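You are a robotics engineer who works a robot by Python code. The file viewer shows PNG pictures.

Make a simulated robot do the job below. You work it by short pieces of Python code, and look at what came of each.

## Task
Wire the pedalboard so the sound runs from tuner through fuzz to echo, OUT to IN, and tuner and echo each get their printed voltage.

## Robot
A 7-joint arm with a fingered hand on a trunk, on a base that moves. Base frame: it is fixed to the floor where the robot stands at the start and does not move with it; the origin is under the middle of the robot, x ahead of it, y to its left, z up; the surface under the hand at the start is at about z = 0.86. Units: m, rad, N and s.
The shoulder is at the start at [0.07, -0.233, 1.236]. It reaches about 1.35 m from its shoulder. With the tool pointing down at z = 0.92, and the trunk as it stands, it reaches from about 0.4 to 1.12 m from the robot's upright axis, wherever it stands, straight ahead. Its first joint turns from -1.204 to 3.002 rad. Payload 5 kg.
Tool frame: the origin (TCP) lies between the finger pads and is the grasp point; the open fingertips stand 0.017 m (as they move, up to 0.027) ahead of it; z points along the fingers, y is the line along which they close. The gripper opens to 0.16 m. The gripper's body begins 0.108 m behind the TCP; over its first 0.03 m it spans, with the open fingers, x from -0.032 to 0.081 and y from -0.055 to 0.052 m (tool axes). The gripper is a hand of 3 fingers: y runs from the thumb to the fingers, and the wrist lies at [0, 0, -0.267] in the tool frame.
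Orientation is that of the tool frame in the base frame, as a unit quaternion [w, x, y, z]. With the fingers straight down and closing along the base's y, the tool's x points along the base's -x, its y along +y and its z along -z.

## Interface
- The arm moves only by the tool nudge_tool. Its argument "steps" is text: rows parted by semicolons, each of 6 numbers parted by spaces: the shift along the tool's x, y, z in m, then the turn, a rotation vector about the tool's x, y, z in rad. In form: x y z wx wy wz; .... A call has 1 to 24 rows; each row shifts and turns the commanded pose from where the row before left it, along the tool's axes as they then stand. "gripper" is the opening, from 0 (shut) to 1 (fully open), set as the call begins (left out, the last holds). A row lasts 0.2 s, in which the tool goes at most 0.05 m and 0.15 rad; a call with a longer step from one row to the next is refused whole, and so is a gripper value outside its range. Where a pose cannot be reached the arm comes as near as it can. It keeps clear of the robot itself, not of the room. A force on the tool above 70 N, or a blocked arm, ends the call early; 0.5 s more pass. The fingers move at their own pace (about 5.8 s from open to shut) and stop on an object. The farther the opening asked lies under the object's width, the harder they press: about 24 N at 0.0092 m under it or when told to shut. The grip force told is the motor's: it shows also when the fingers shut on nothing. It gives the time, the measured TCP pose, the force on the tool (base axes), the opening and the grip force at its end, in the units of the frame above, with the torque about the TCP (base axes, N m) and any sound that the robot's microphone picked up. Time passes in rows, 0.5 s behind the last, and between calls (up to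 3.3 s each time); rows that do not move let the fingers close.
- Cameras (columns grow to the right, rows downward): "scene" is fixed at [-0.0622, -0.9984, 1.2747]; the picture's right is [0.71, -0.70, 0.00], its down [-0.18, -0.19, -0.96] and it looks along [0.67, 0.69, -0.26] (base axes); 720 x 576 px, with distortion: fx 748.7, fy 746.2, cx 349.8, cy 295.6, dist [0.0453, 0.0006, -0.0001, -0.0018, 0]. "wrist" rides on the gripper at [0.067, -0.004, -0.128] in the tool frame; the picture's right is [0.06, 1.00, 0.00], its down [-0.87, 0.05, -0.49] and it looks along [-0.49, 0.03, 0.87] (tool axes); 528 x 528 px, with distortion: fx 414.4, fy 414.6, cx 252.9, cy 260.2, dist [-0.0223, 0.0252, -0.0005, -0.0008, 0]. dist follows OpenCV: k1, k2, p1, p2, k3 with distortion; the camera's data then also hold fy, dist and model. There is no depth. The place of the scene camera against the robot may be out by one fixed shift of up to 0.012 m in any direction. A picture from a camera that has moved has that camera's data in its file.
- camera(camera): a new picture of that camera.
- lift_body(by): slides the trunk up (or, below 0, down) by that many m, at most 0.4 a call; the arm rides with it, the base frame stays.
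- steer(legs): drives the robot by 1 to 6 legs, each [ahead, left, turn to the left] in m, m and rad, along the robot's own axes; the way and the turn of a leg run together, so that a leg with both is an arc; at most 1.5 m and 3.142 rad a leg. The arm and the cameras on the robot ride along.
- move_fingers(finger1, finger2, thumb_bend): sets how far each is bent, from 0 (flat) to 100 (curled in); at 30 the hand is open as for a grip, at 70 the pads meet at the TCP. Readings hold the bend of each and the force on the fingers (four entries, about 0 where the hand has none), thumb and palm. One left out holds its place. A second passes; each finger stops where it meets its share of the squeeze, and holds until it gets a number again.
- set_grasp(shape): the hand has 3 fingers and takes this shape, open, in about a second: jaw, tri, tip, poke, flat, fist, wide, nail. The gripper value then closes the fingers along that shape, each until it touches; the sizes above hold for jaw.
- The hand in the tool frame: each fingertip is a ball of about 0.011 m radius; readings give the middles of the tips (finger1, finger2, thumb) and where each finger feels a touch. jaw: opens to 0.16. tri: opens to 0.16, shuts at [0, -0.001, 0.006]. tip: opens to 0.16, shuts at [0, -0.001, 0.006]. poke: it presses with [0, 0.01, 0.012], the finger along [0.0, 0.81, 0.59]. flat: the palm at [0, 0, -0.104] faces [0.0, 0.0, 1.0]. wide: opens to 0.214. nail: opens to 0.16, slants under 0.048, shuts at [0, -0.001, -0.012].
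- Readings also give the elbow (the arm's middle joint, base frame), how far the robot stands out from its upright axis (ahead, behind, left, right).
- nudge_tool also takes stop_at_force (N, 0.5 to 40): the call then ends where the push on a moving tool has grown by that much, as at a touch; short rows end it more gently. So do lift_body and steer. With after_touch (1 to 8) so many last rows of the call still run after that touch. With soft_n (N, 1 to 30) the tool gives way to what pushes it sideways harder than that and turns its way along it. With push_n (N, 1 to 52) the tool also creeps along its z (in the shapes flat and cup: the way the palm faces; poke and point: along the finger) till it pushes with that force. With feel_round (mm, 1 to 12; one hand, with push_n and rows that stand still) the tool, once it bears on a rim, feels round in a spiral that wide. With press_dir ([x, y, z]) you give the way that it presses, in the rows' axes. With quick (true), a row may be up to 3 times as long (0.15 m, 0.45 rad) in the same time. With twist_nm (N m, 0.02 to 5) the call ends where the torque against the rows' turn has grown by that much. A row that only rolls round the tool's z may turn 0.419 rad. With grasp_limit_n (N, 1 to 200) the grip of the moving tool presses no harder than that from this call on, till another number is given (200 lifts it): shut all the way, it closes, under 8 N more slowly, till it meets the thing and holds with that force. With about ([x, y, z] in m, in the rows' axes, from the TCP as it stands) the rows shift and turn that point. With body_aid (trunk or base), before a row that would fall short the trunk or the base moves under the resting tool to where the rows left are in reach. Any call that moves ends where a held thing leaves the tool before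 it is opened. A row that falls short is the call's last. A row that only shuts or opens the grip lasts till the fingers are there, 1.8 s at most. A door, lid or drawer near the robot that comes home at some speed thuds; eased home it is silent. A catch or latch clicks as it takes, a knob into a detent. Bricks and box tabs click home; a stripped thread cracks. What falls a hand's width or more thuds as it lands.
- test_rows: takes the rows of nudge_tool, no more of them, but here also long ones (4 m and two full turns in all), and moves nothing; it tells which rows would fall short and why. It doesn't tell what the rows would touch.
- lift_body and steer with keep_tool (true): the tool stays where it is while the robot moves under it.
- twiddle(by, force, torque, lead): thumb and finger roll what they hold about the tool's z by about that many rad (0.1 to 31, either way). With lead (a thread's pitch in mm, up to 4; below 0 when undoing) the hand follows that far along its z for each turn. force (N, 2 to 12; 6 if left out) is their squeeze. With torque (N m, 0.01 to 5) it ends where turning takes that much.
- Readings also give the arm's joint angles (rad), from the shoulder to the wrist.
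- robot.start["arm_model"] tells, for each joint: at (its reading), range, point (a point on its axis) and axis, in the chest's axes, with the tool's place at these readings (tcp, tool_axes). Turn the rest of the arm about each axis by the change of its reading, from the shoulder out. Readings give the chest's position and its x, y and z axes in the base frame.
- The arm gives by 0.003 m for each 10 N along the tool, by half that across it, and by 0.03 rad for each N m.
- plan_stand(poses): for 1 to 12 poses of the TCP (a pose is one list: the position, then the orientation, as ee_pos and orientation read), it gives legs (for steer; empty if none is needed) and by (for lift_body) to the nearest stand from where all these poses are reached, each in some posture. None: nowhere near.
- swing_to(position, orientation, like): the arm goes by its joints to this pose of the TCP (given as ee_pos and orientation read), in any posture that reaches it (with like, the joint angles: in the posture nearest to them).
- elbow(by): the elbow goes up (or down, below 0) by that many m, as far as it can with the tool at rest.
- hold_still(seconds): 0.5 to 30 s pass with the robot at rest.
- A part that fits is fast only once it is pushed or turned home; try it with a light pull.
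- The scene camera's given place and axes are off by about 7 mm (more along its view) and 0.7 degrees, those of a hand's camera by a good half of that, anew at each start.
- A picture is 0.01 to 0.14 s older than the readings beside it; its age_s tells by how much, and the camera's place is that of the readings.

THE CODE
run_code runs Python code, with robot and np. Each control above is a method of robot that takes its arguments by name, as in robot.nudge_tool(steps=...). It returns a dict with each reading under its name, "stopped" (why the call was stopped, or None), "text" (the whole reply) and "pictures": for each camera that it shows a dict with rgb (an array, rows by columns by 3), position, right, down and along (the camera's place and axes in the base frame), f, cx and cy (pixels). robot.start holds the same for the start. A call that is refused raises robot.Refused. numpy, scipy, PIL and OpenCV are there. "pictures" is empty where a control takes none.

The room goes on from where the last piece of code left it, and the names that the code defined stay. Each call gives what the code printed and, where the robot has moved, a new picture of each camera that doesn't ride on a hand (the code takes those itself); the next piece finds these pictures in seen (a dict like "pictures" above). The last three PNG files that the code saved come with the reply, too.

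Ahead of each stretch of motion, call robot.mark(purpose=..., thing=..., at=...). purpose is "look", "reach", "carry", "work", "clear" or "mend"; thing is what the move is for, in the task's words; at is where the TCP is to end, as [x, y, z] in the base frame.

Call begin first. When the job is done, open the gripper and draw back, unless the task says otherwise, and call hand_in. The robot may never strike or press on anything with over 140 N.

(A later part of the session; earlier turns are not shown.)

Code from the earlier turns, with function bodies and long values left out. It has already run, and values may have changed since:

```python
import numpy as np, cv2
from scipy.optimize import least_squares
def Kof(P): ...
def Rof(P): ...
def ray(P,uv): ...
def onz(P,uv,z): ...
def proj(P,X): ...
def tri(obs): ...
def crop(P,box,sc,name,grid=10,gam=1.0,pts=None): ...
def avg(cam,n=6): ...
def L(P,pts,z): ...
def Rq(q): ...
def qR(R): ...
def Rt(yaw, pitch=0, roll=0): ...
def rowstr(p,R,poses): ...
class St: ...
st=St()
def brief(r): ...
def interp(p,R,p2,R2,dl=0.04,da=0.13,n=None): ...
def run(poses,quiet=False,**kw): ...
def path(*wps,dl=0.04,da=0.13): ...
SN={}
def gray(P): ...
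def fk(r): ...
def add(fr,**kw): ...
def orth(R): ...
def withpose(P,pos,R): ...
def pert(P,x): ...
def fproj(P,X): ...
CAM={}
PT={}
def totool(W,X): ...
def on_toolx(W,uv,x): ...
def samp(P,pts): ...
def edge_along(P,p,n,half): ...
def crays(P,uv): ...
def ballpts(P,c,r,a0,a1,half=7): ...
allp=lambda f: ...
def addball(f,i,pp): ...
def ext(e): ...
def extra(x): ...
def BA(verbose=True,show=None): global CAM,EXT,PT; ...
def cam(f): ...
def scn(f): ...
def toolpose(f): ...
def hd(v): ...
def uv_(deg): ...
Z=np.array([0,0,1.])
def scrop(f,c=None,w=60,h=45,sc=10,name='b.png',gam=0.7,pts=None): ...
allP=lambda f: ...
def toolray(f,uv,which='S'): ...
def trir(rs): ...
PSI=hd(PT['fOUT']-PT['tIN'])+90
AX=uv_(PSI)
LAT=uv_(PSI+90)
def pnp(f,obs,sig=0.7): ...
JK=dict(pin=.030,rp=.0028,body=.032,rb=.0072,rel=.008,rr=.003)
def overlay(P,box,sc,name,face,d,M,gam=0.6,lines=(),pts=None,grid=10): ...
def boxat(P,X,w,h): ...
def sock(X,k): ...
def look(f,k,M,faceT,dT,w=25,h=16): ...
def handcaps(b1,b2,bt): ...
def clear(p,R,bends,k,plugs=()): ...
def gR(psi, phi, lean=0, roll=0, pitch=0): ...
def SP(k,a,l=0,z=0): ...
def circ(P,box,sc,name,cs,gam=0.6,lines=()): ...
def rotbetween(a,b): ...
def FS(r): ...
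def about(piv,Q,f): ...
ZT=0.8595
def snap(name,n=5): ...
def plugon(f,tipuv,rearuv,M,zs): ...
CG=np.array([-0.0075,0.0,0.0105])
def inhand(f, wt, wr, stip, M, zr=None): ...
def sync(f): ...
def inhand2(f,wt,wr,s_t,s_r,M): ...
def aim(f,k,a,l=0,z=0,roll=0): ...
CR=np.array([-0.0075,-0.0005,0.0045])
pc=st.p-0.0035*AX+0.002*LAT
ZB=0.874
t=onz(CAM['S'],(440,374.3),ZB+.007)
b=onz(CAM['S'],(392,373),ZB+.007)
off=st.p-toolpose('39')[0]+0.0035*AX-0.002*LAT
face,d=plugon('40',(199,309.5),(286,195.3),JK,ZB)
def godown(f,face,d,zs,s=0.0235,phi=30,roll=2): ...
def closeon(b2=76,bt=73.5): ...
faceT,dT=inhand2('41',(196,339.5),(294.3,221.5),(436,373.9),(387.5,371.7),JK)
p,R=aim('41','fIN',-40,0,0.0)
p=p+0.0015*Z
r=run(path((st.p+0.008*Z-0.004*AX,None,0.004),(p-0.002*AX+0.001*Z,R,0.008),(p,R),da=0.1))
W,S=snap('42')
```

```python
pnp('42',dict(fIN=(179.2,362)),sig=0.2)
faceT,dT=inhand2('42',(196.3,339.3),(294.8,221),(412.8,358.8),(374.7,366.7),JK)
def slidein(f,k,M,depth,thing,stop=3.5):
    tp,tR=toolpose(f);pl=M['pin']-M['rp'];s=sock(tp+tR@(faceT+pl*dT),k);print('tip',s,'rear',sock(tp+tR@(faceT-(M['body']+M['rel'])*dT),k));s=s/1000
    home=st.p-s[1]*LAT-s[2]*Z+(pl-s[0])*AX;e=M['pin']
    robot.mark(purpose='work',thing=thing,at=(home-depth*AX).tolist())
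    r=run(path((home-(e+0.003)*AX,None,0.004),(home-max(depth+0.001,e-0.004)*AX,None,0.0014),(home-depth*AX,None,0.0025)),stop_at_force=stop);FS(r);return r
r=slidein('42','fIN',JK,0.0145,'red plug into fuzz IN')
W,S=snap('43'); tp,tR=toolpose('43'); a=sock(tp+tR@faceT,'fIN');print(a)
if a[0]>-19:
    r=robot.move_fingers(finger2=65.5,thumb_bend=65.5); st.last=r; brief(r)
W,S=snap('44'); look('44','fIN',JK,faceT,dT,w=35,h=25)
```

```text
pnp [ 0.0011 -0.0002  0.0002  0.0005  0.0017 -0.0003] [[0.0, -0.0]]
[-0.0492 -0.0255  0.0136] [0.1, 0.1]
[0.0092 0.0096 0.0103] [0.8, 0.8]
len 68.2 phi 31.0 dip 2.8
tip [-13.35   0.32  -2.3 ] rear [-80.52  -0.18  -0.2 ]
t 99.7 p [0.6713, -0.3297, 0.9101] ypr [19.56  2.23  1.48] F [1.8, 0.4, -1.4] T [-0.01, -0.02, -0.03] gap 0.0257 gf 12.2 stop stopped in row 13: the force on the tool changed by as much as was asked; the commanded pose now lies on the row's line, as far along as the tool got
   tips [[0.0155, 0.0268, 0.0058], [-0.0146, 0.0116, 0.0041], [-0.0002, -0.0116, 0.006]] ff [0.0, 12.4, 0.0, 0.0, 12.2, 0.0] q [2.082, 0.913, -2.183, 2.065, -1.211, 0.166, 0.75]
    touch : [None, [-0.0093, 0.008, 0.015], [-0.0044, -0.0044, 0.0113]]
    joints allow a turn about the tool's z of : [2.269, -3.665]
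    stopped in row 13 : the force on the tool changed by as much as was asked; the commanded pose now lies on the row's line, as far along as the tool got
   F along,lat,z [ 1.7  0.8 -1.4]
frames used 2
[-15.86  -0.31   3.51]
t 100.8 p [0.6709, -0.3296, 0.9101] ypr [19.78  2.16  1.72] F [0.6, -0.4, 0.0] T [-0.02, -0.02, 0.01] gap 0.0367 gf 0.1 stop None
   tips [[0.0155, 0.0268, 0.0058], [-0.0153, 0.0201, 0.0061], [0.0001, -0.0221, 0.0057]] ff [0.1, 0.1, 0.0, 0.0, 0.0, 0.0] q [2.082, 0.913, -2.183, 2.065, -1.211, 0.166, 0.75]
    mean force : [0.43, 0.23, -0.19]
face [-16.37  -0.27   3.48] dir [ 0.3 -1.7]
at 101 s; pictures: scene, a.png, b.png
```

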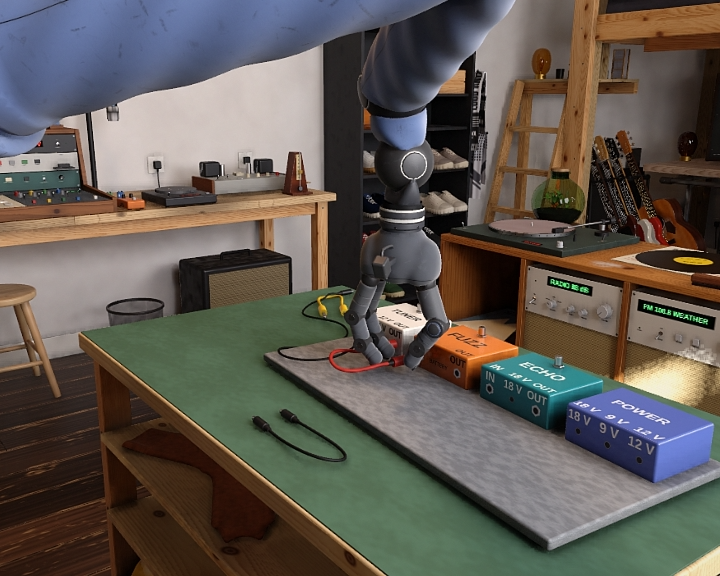

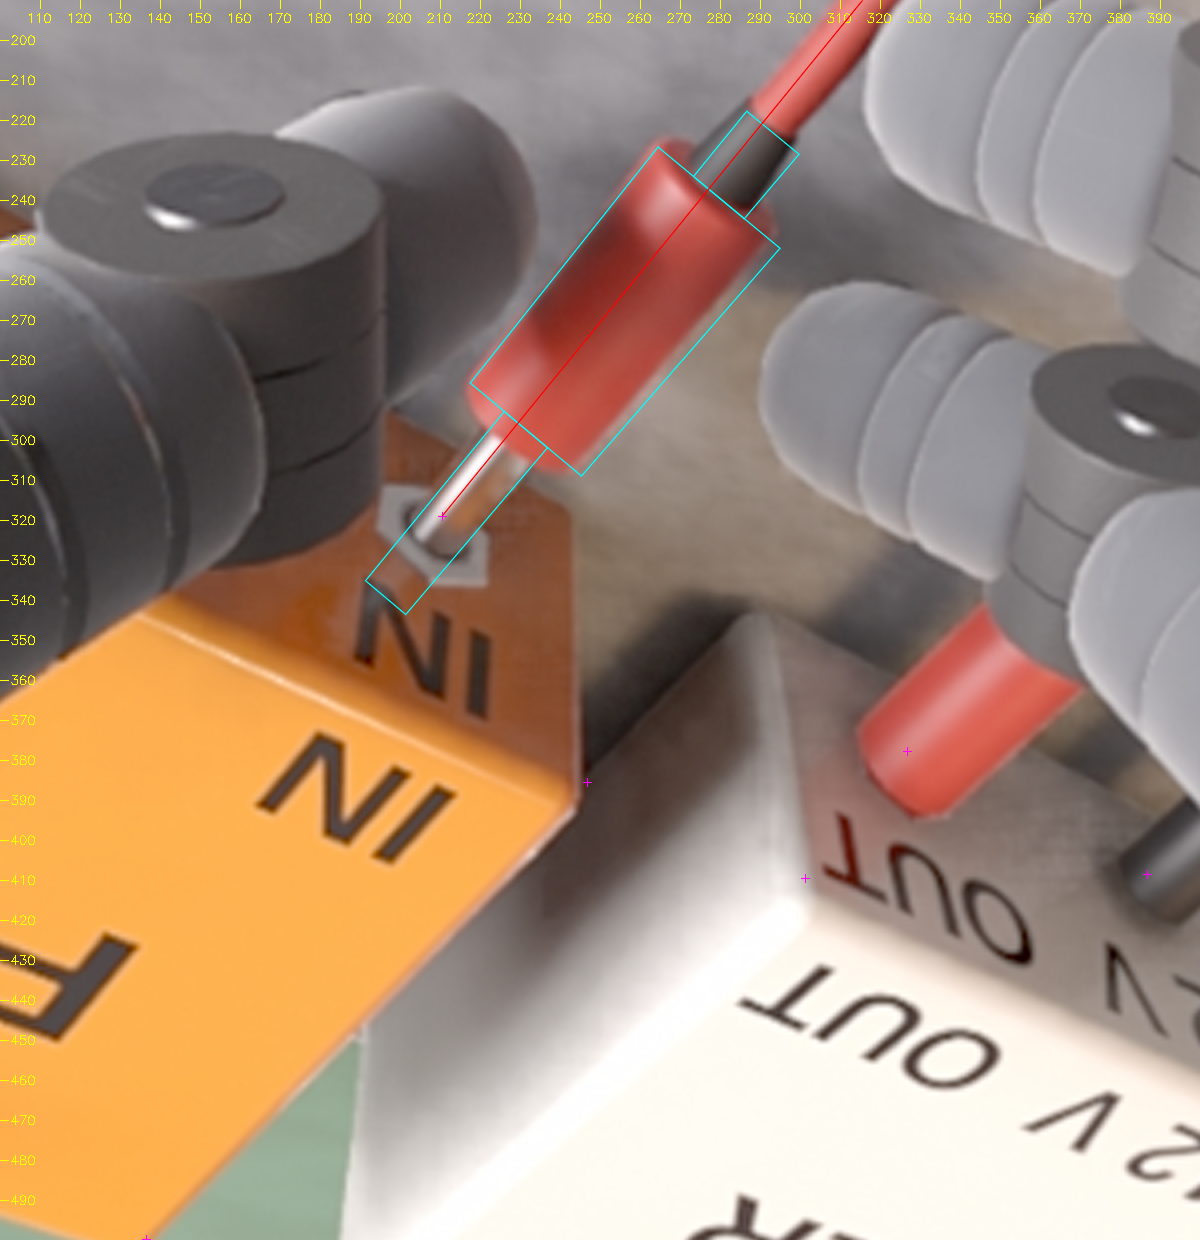

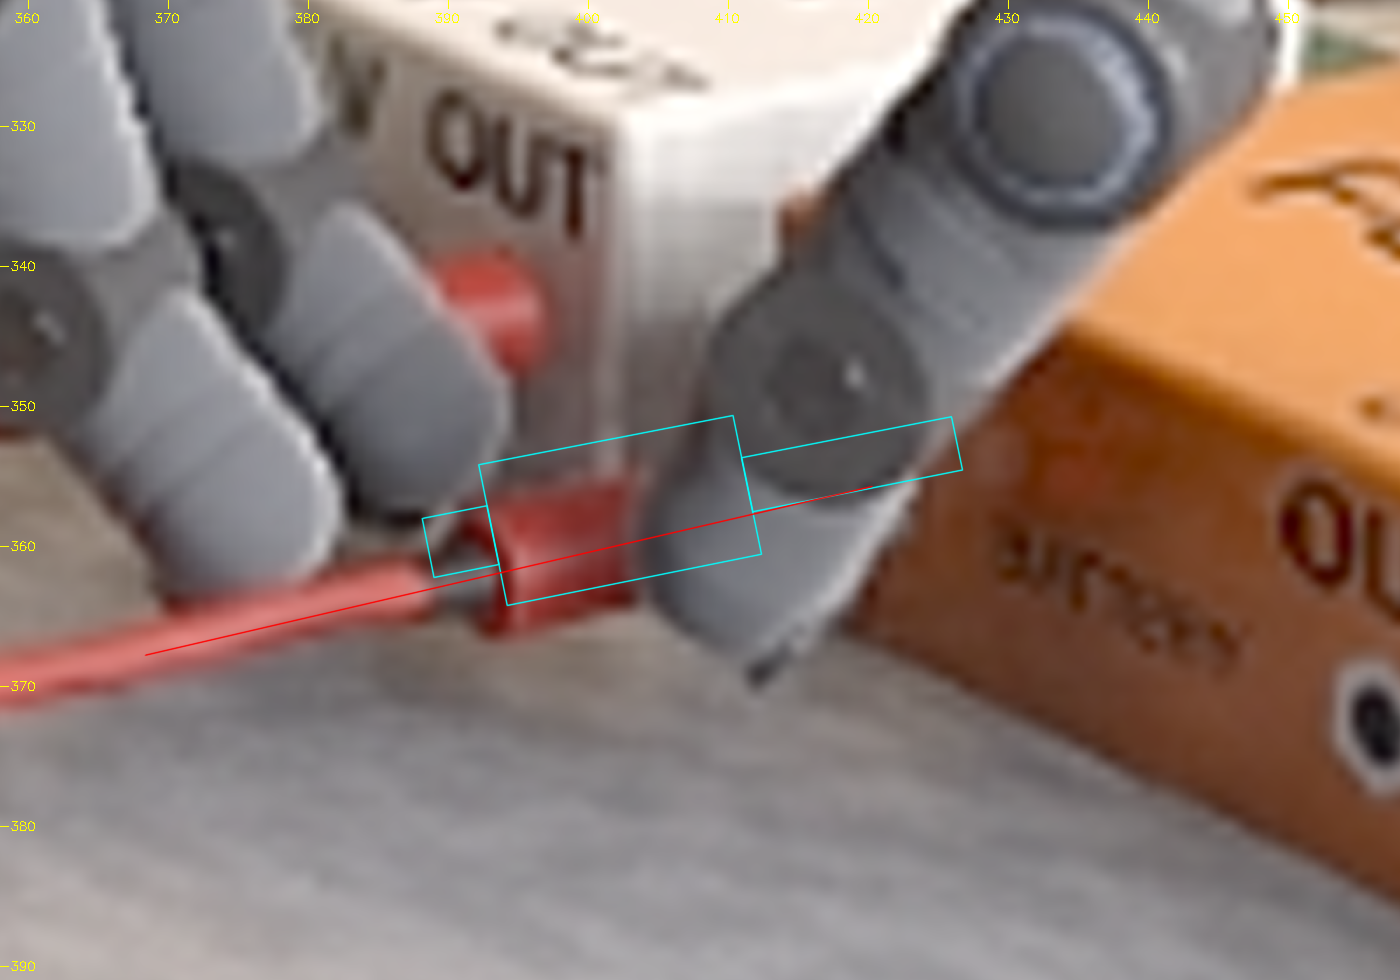

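```python
def pnp2(f,obs,kn,sig=0.4):
    P=pert(SN[f][0],EXT);X=np.array([PT[k] for k in obs]);uv=np.array(list(obs.values()));c,Re=ext(EXT)
    Kc=[];Ks=[]
    for w_,x_,s_ in kn:
        d=crays(P,[w_])[0];dt=Re@d;Kc.append(d*(x_-c[0])/dt[0]);Ks.append(s_)
    Kc=np.array(Kc);Ks=np.array(Ks)
    def rs(x):
        C=pert(P,x);return np.r_[((fproj(C,X)-uv)/sig).ravel(),((fproj(CAM['S'],C['position']+Kc@Rof(C).T)-Ks)/0.4).ravel(),x[:3]/.0013,x[3:]/.003]
    so=least_squares(rs,np.zeros(6),x_scale=.001);CAM[f]=pert(P,so.x);add(f,**obs);print('pnp',so.x,np.round(rs(so.x)[:-6],1))
pnp2('35',dict(tIN=(354,386.7),tOUT=(214.3,311)),[((153,239.5),.0128,(394.8,335.3))]);print('35',sock(toolpose('35')[0]+toolpose('35')[1]@CR,'tOUT'))
pnp2('38',dict(tIN=(351.3,410.3)),[((194.5,242.5),.0128,(384.5,340.7)),((364,287.5),-.004,(355.2,334.7))]);print('38',sock(toolpose('38')[0]+toolpose('38')[1]@CR,'tOUT'))
pnp2('44',dict(fIN=(209.2,323)),[((154,238.5),.0128,(416.3,349.7))]);print('44',sock(toolpose('44')[0]+toolpose('44')[1]@CR,'fIN'))
rear,e=tri([(cam('44'),(293.8,219.3)),(CAM['S'],(388.5,362.7))]);rs_=sock(rear,'fIN');print('rear',rs_,e)
def torim(f,k,a,z=0.0,b=(71.5,71)):
    tp,tR=toolpose(f);p=st.p+SP(k,a,0,z)-(tp+tR@CR);print((p-st.p)@np.array([AX,LAT,Z]).T*1000)
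    r=run(path((st.p+0.6*(p-st.p)+0.003*Z,None,0.007),(p,None,0.005)),quiet=True);FS(r)
    r=robot.move_fingers(finger2=b[0],thumb_bend=b[1]); st.last=r; brief(r);FS(r)
torim('44','fIN',rs_[0]+1.0,-0.3)
dep=-(rs_[0]+40)/1000
pa=st.p+0.009*AX-0.0018*LAT; pc=pa+(dep-0.007)*AX-0.0004*LAT
r=run(path((pa,None,0.0018),(pc,None,0.0018))+[(pc,st.R)]*1);FS(r)
W,S=snap('45'); dT=st.R.T@AX; faceT=CR+0.0385*dT; look('45','fIN',JK,faceT,dT,w=35,h=25)
```

```text
pnp [ 0.0011 -0.      0.001   0.0031 -0.0018  0.0002] [-1.  -0.5  1.  -0.  -0.3  1.8]
35 [-31.03  -0.18   8.95]
pnp [ 0.0003 -0.0004  0.0001  0.0011  0.0022 -0.0027] [ 0.8 -0.3 -0.1  0.2 -2.4 -0.2]
38 [-37.47  -2.79   0.86]
pnp [ 0.0004 -0.0014  0.0007  0.001   0.0003  0.0003] [-0.  -0.   0.3 -0.4]
44 [-39.03  -0.93   9.48]
rear [-57.52  -0.9    1.16] [0.7, 0.7]
[-17.4909   0.9301  -9.7843]
   F along,lat,z [ 0.4 -0.1  0.3]
t 103.3 p [0.6543, -0.3248, 0.9006] ypr [19.78  2.14  1.6 ] F [-1.7, 1.4, 0.8] T [0.04, 0.03, 0.08] gap 0.0249 gf 4.8 stop None
   tips [[0.0149, 0.0259, 0.0055], [-0.0156, 0.0093, 0.0063], [-0.0002, -0.0112, 0.0041]] ff [0.0, 6.7, 0.1, 0.1, 3.2, 0.0] q [2.07, 0.923, -2.18, 2.105, -1.208, 0.141, 0.775]
    mean force : [-0.33, 0.25, 0.77]
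    touch : [None, [-0.0165, 0.0025, 0.0061], [-0.007, -0.0043, 0.0069]]
   F along,lat,z [-0.4  0.2  0.8]
t 106.0 p [0.6681, -0.3286, 0.9006] ypr [20.01  1.94  1.75] F [-17.0, 6.4, 4.9] T [0.06, 0.06, 0.14] gap 0.025 gf 9.4 stop None
   tips [[0.0151, 0.0268, 0.0058], [-0.0151, 0.0118, 0.0075], [-0.0002, -0.0099, 0.004]] ff [0.1, 11.1, 0.0, 0.0, 8.2, 0.0] q [2.059, 0.916, -2.176, 2.061, -1.21, 0.159, 0.738]
    touch : [None, [-0.0159, 0.004, 0.0059], [-0.0098, -0.0072, 0.0053]]
    joints allow a turn about the tool's z of : [2.269, -3.665]
   F along,lat,z [-17.9   2.9   4.9]
face [-2.32 -1.94 -0.03] dir [ 0.4 -0.5]
at 106 s; pictures: scene, a.png, b.png
```

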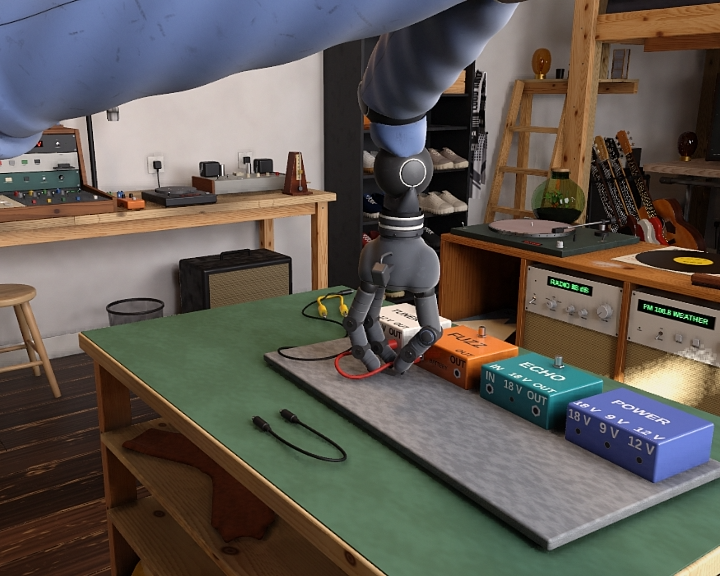

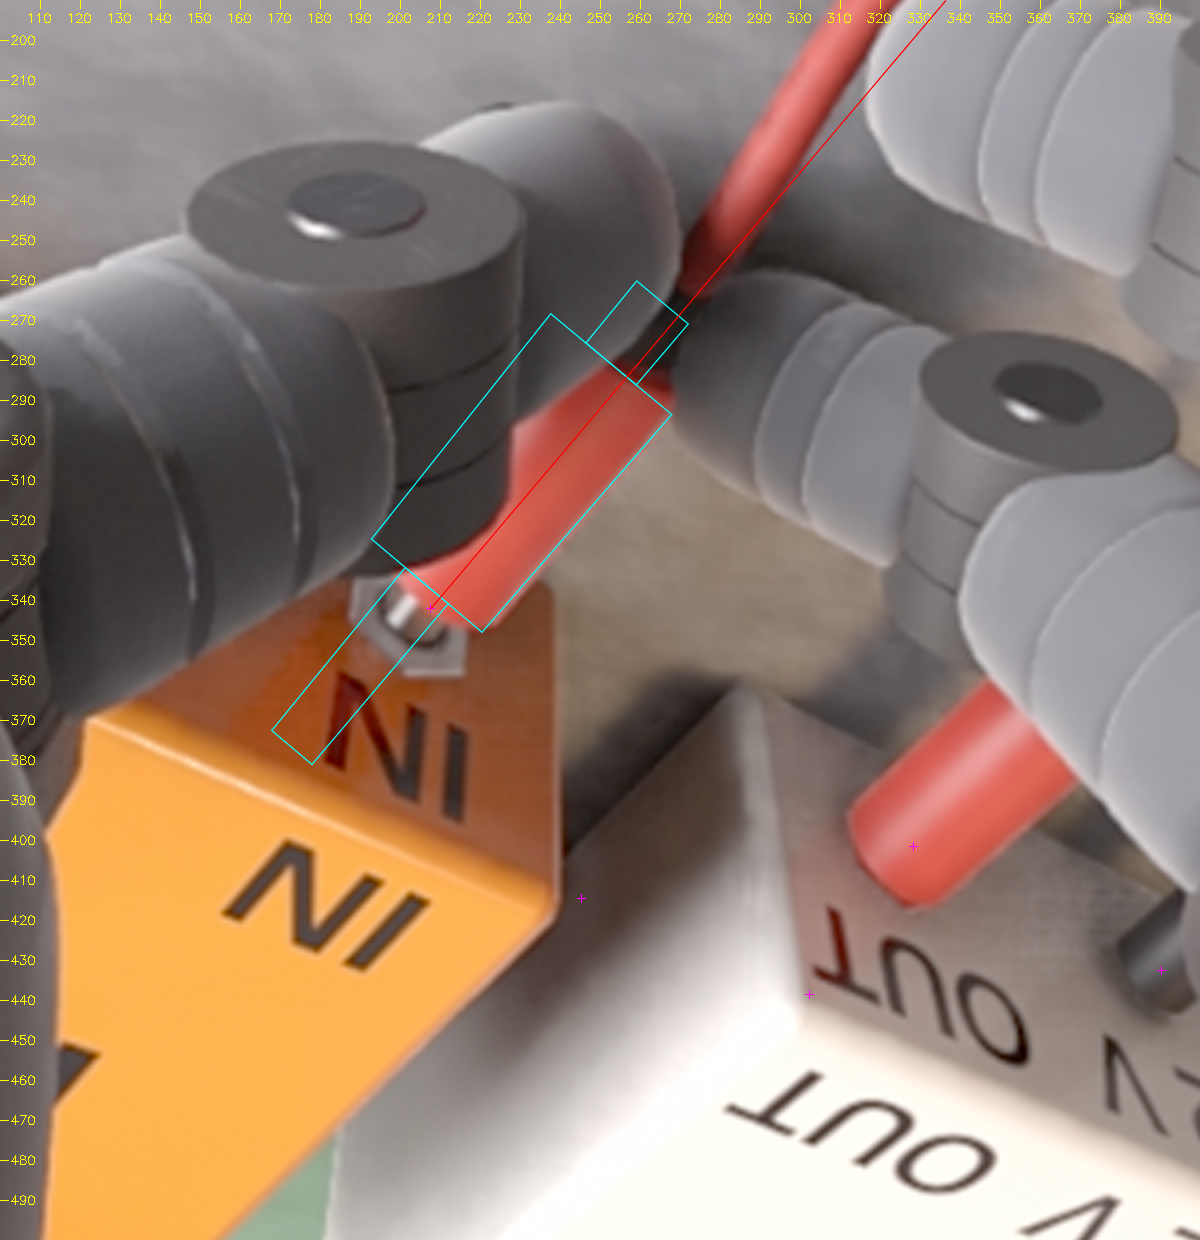

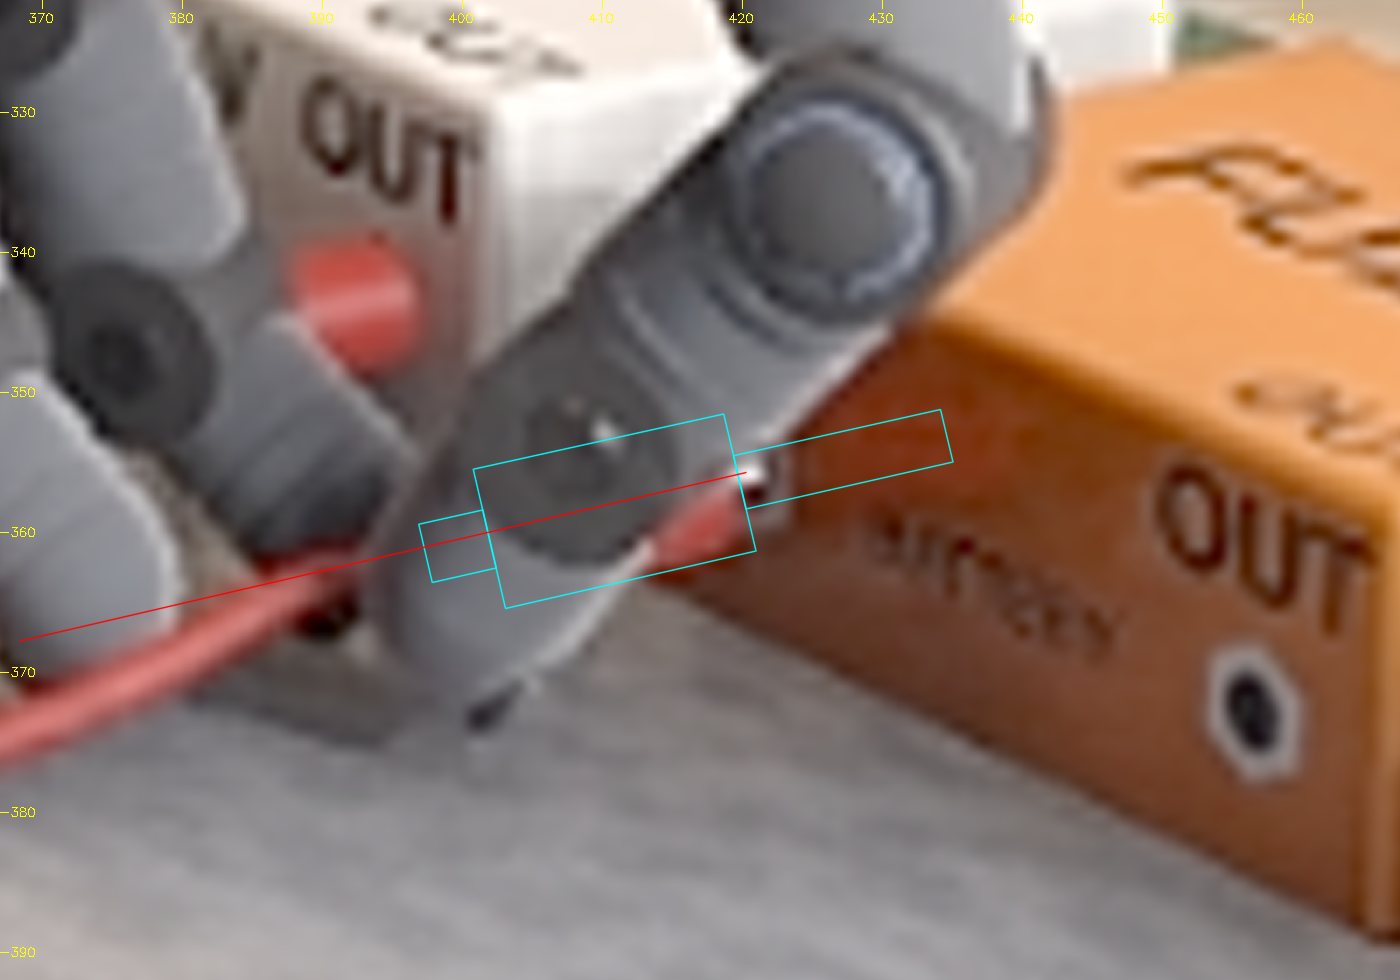

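```python
pa=st.p+0.002*Z+0.0012*LAT; pc=pa+0.0028*AX
r=run(path((pa,None),(pc,None,0.0014)));FS(r)
W,S=snap('46'); look('46','fIN',JK,faceT,dT,w=35,h=25)
```

```text
t 107.1 p [0.672, -0.3288, 0.9013] ypr [19.9   1.92  1.64] F [-10.3, 3.9, 0.6] T [0.05, 0.09, 0.07] gap 0.026 gf 6.6 stop None
   tips [[0.0151, 0.0268, 0.0058], [-0.0154, 0.0101, 0.006], [0.0001, -0.0126, 0.0041]] ff [0.0, 8.0, 0.1, 0.0, 5.8, 0.0] q [2.059, 0.911, -2.173, 2.054, -1.211, 0.159, 0.74]
    touch : [None, [-0.0159, 0.002, 0.0056], [-0.0091, -0.0093, 0.0063]]
    joints allow a turn about the tool's z of : [2.269, -3.665]
    heard : snap
   F along,lat,z [-10.9   1.8   0.6]
frames used 3
face [1.58 0.57 0.39] dir [ 0.3 -0.3]
at 107 s; pictures: scene, a.png, b.png
```

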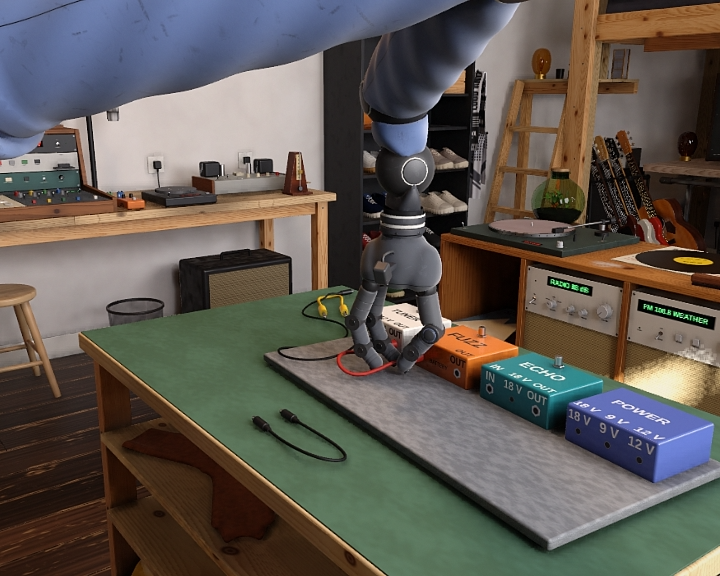

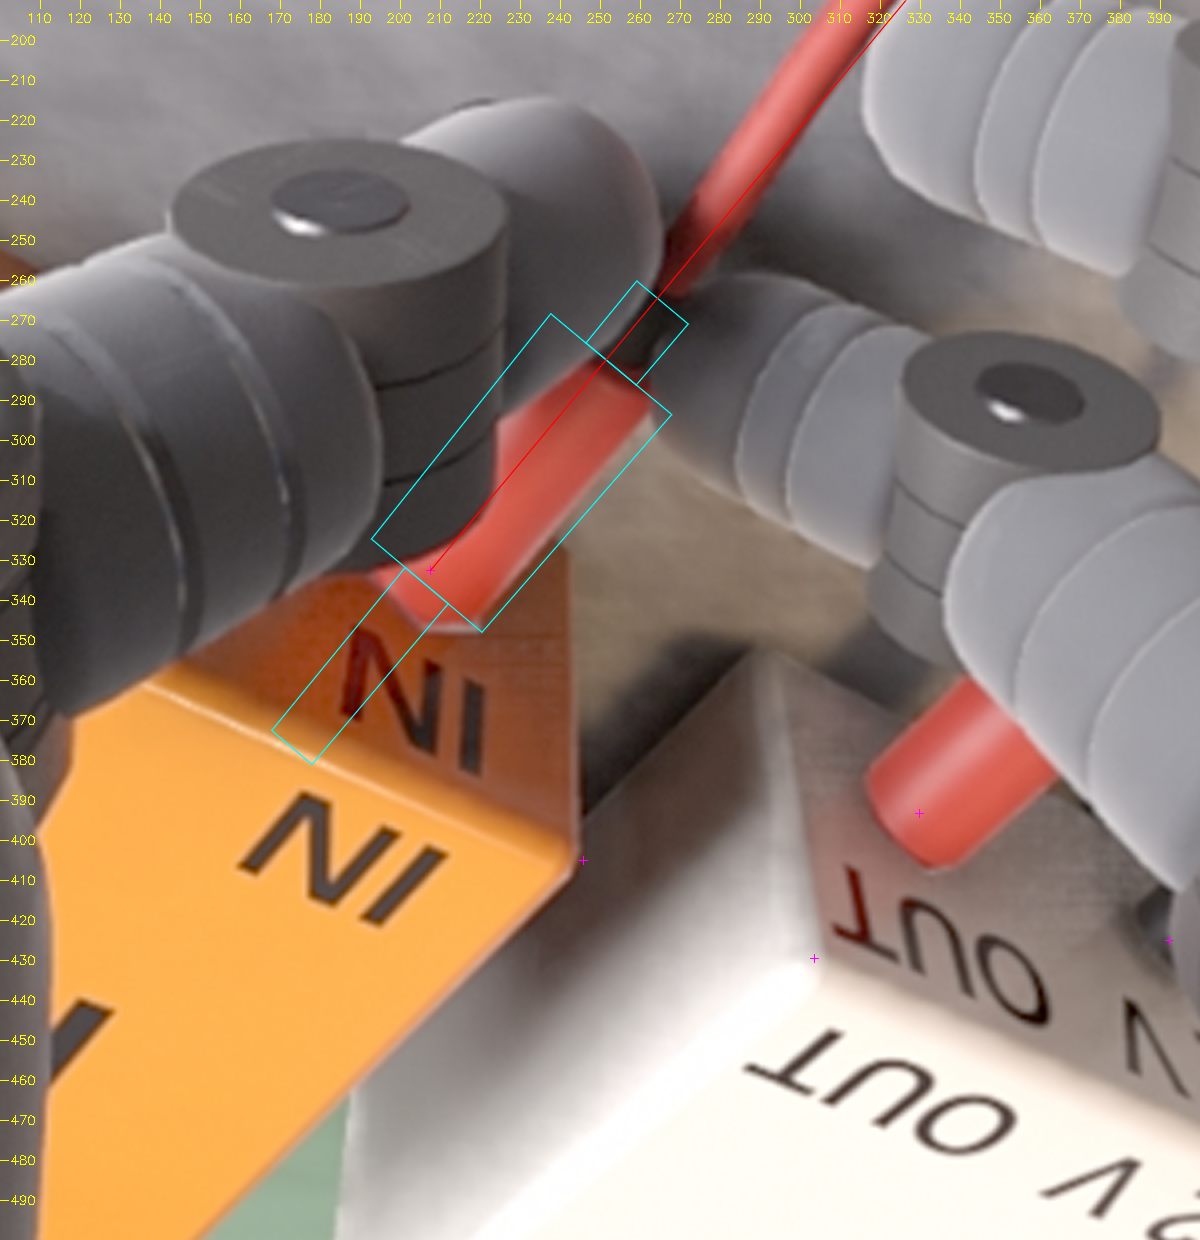

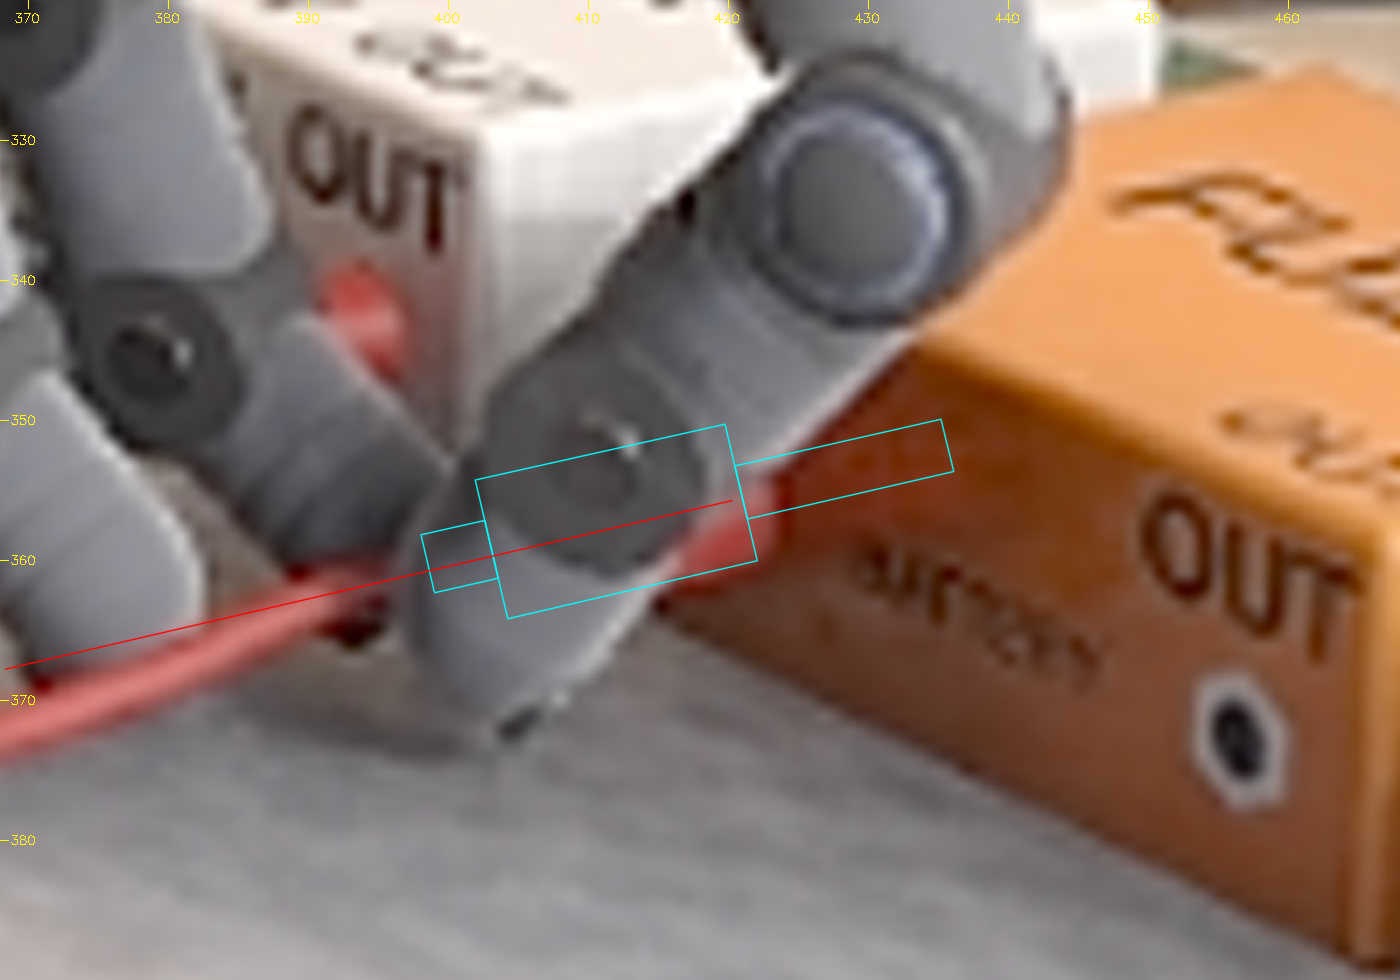

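```python
def letgo(thing,back=0.005):
    robot.mark(purpose='clear',thing=thing,at=(st.p+0.035*Z-0.015*AX).tolist())
    r=run(path((st.p-back*AX,None,0.005)),quiet=True);FS(r)
    r=robot.move_fingers(finger2=66.3,thumb_bend=65.8); st.last=r; brief(r)
letgo('red plug in fuzz IN')
d=PT['y1tip']-PT['y1rear'];d[2]=0;d/=np.linalg.norm(d);face=PT['y1rear']+0.04*d;print(hd(d))
R=gR(hd(d),31,0,2);p=face-0.0235*d-R@CG;p[2]=ZT+0.0195+0.05
pp=path((st.p-0.005*AX+0.015*Z,None,0.01),(st.p-0.01*AX+0.06*Z+0.01*LAT,None,0.025),([0.76,-0.11,1.0],Rt(-55)),(p+0.02*Z,R),(p,R),da=0.145);print(len(pp))
t=robot.test_rows(steps=rowstr(st.p,st.R,pp[2::2]+[(p,R),(p-0.05*Z,R),(p+np.array([0.09,-0.01,0]),R)]));print(t['text'])
if 'every row' in t['text']:
    robot.mark(purpose='reach',thing='plug of the yellow patch lead',at=(p-0.05*Z).tolist())
    r=run(pp)
    W,S=snap('47')
    overlay(cam('47'),(0,0,528,528),2.2,'a.png',face,d,JK,grid=20); scrop('47',c=st.p-0.04*Z,w=70,h=50,sc=9)
```

```text
F along,lat,z [ 0.8  1.1 -0.5]
t 109.0 p [0.6715, -0.3279, 0.9011] ypr [19.78  2.14  1.6 ] F [0.8, 0.0, -0.4] T [-0.02, 0.01, 0.0] gap 0.0365 gf 0.0 stop None
   tips [[0.0151, 0.0268, 0.0058], [-0.0145, 0.0185, 0.0055], [0.0002, -0.0217, 0.0048]] ff [0.1, 0.1, 0.0, 0.0, 0.0, 0.0] q [2.061, 0.915, -2.171, 2.065, -1.213, 0.152, 0.749]
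    mean force : [0.49, 0.19, 0.03]
-126.86309273681023
19
every row is in reach
fingertips at the last pose, as now bent (base frame): [[0.954, 0.024, 0.924], [0.943, -0.005, 0.925], [0.904, 0.014, 0.924]]
t 113.2 p [0.8352, 0.0219, 0.9297] ypr [-96.01   0.83   1.26] F [-0.2, -0.2, 0.3] T [0.04, 0.01, 0.01] gap 0.0362 gf 0.1 stop None
   tips [[0.0151, 0.0268, 0.0058], [-0.0145, 0.0185, 0.0055], [0.0003, -0.0213, 0.0045]] ff [0.0, 0.0, 0.1, 0.1, 0.1, 0.0] q [1.916, 0.218, -2.002, 1.517, -1.246, 0.323, 2.957]
    joints allow a turn about the tool's z of : [0.0, -6.109]
frames used 3
at 113 s; pictures: scene, a.png, b.png
```

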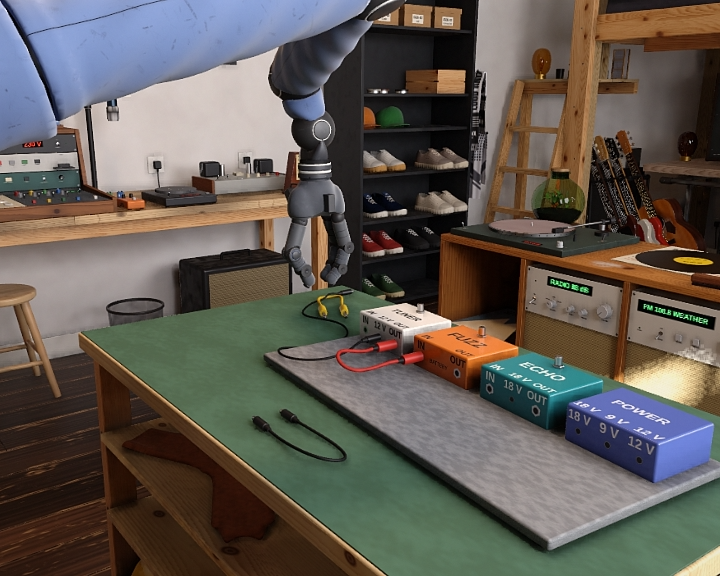

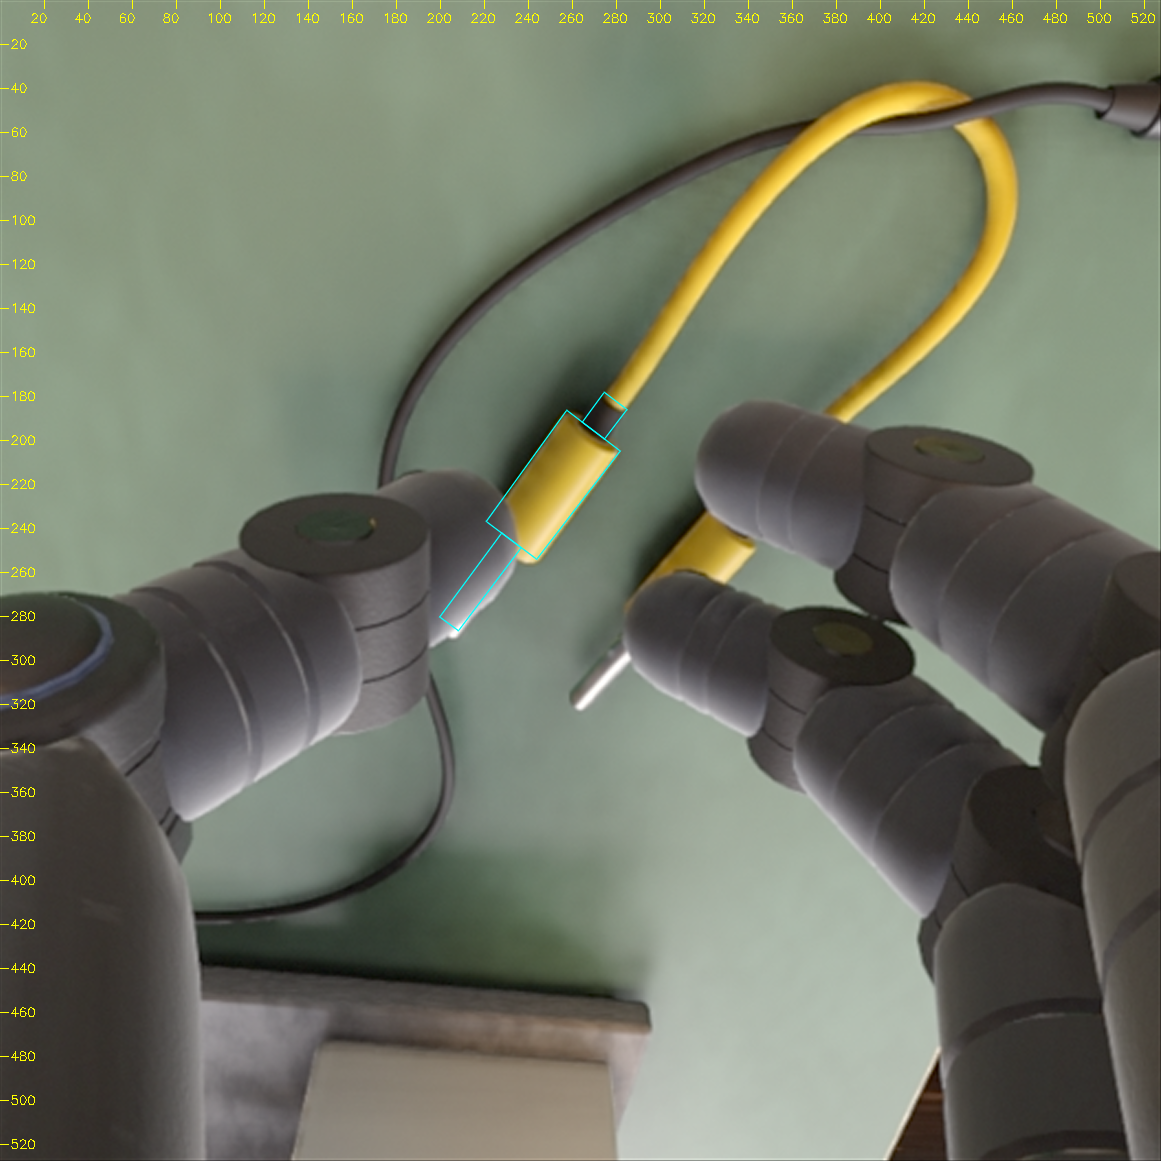

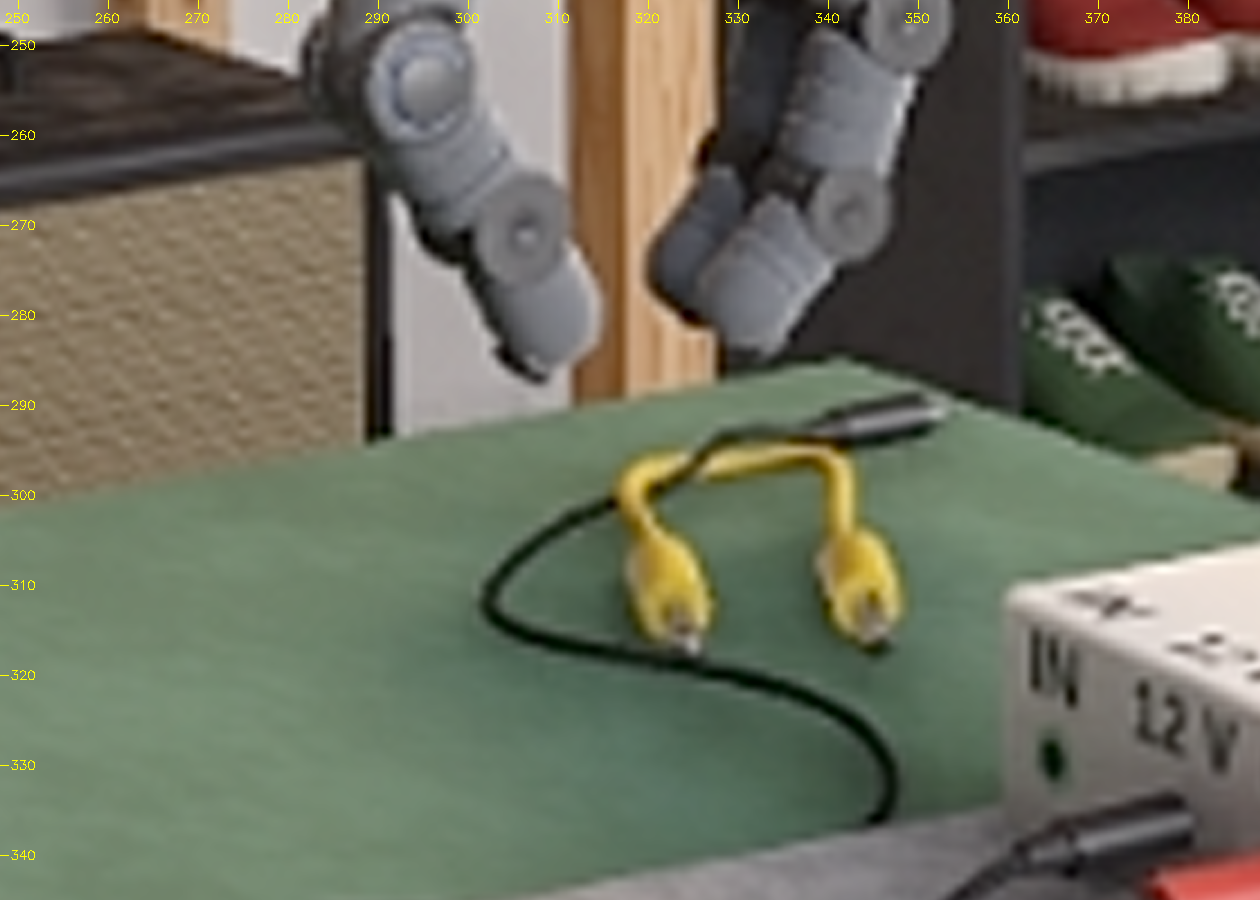

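```python
face,d=plugon('47',(204.5,284.5),(279.8,183),JK,ZT)
print([onz(cam('47'),u,ZT+0.004) for u in[(300,80),(375,58),(440,51),(500,46)]])
def godown(f,face,d,zs,s=0.0235,phi=30,roll=2):
    tp,tR=toolpose(f);R=gR(hd(d),phi,0,roll);p=face-s*d-R@CG;p[2]=zs+0.0195;p=p+(st.p-tp);R=R@tR.T@st.R
    return run(path((p+0.012*Z,R,0.01),(p+0.003*Z,R,0.005),(p-0.005*Z,R,0.0009),da=0.09),stop_at_force=3.0)
r=godown('47',face,d,ZT,phi=31)
r=closeon()
W,S=snap('48')
crop(W,(100,130,400,400),4,'a.png',gam=0.6); scrop('48',c=st.p-0.01*Z,w=70,h=50,sc=9)
```

```text
len 67.5 of 67.2 heading -126.6 face [ 0.8218 -0.0066  0.8667]
[array([0.8549, 0.0694, 0.8635]), array([0.8859, 0.0767, 0.8635]), array([0.9127, 0.0783, 0.8635]), array([0.9374, 0.0791, 0.8635])]
t 117.3 p [0.8373, 0.0203, 0.8809] ypr [-95.37   0.9    1.66] F [-1.2, 0.0, 3.7] T [0.01, 0.08, -0.03] gap 0.0362 gf 1.7 stop stopped in row 14: the force on the tool changed by as much as was asked; the commanded pose now lies on the row's line, as far along as the tool got
   tips [[0.0151, 0.0268, 0.0058], [-0.0145, 0.0185, 0.0055], [-0.0004, -0.0223, 0.0051]] ff [0.0, 0.0, 0.1, 0.0, 3.4, 0.1] q [1.861, 0.213, -2.025, 1.511, -1.208, 0.267, 2.951]
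    touch : [None, None, [0.0069, -0.0246, 0.0189]]
    joints allow a turn about the tool's z of : [0.0, -6.109]
    stopped in row 14 : the force on the tool changed by as much as was asked; the commanded pose now lies on the row's line, as far along as the tool got
[-0.7, 0.2, 0.3]
t 118.9 p [0.8362, 0.021, 0.8793] ypr [-95.44   0.97   1.75] F [-0.7, 0.3, 2.6] T [-0.01, 0.05, 0.01] gap 0.0295 gf 9.7 stop None
   tips [[0.0151, 0.0268, 0.0058], [-0.0149, 0.0081, 0.0019], [-0.0006, -0.0149, 0.0053]] ff [0.1, 8.5, 0.0, 0.1, 11.5, 0.0] q [1.861, 0.213, -2.025, 1.511, -1.21, 0.267, 2.953]
    mean force : [-0.64, -0.23, 2.86]
    touch : [None, [-0.009, 0.0047, 0.0129], [-0.0017, -0.01, 0.0121]]
frames used 2
at 119 s; pictures: scene, a.png, b.png
```

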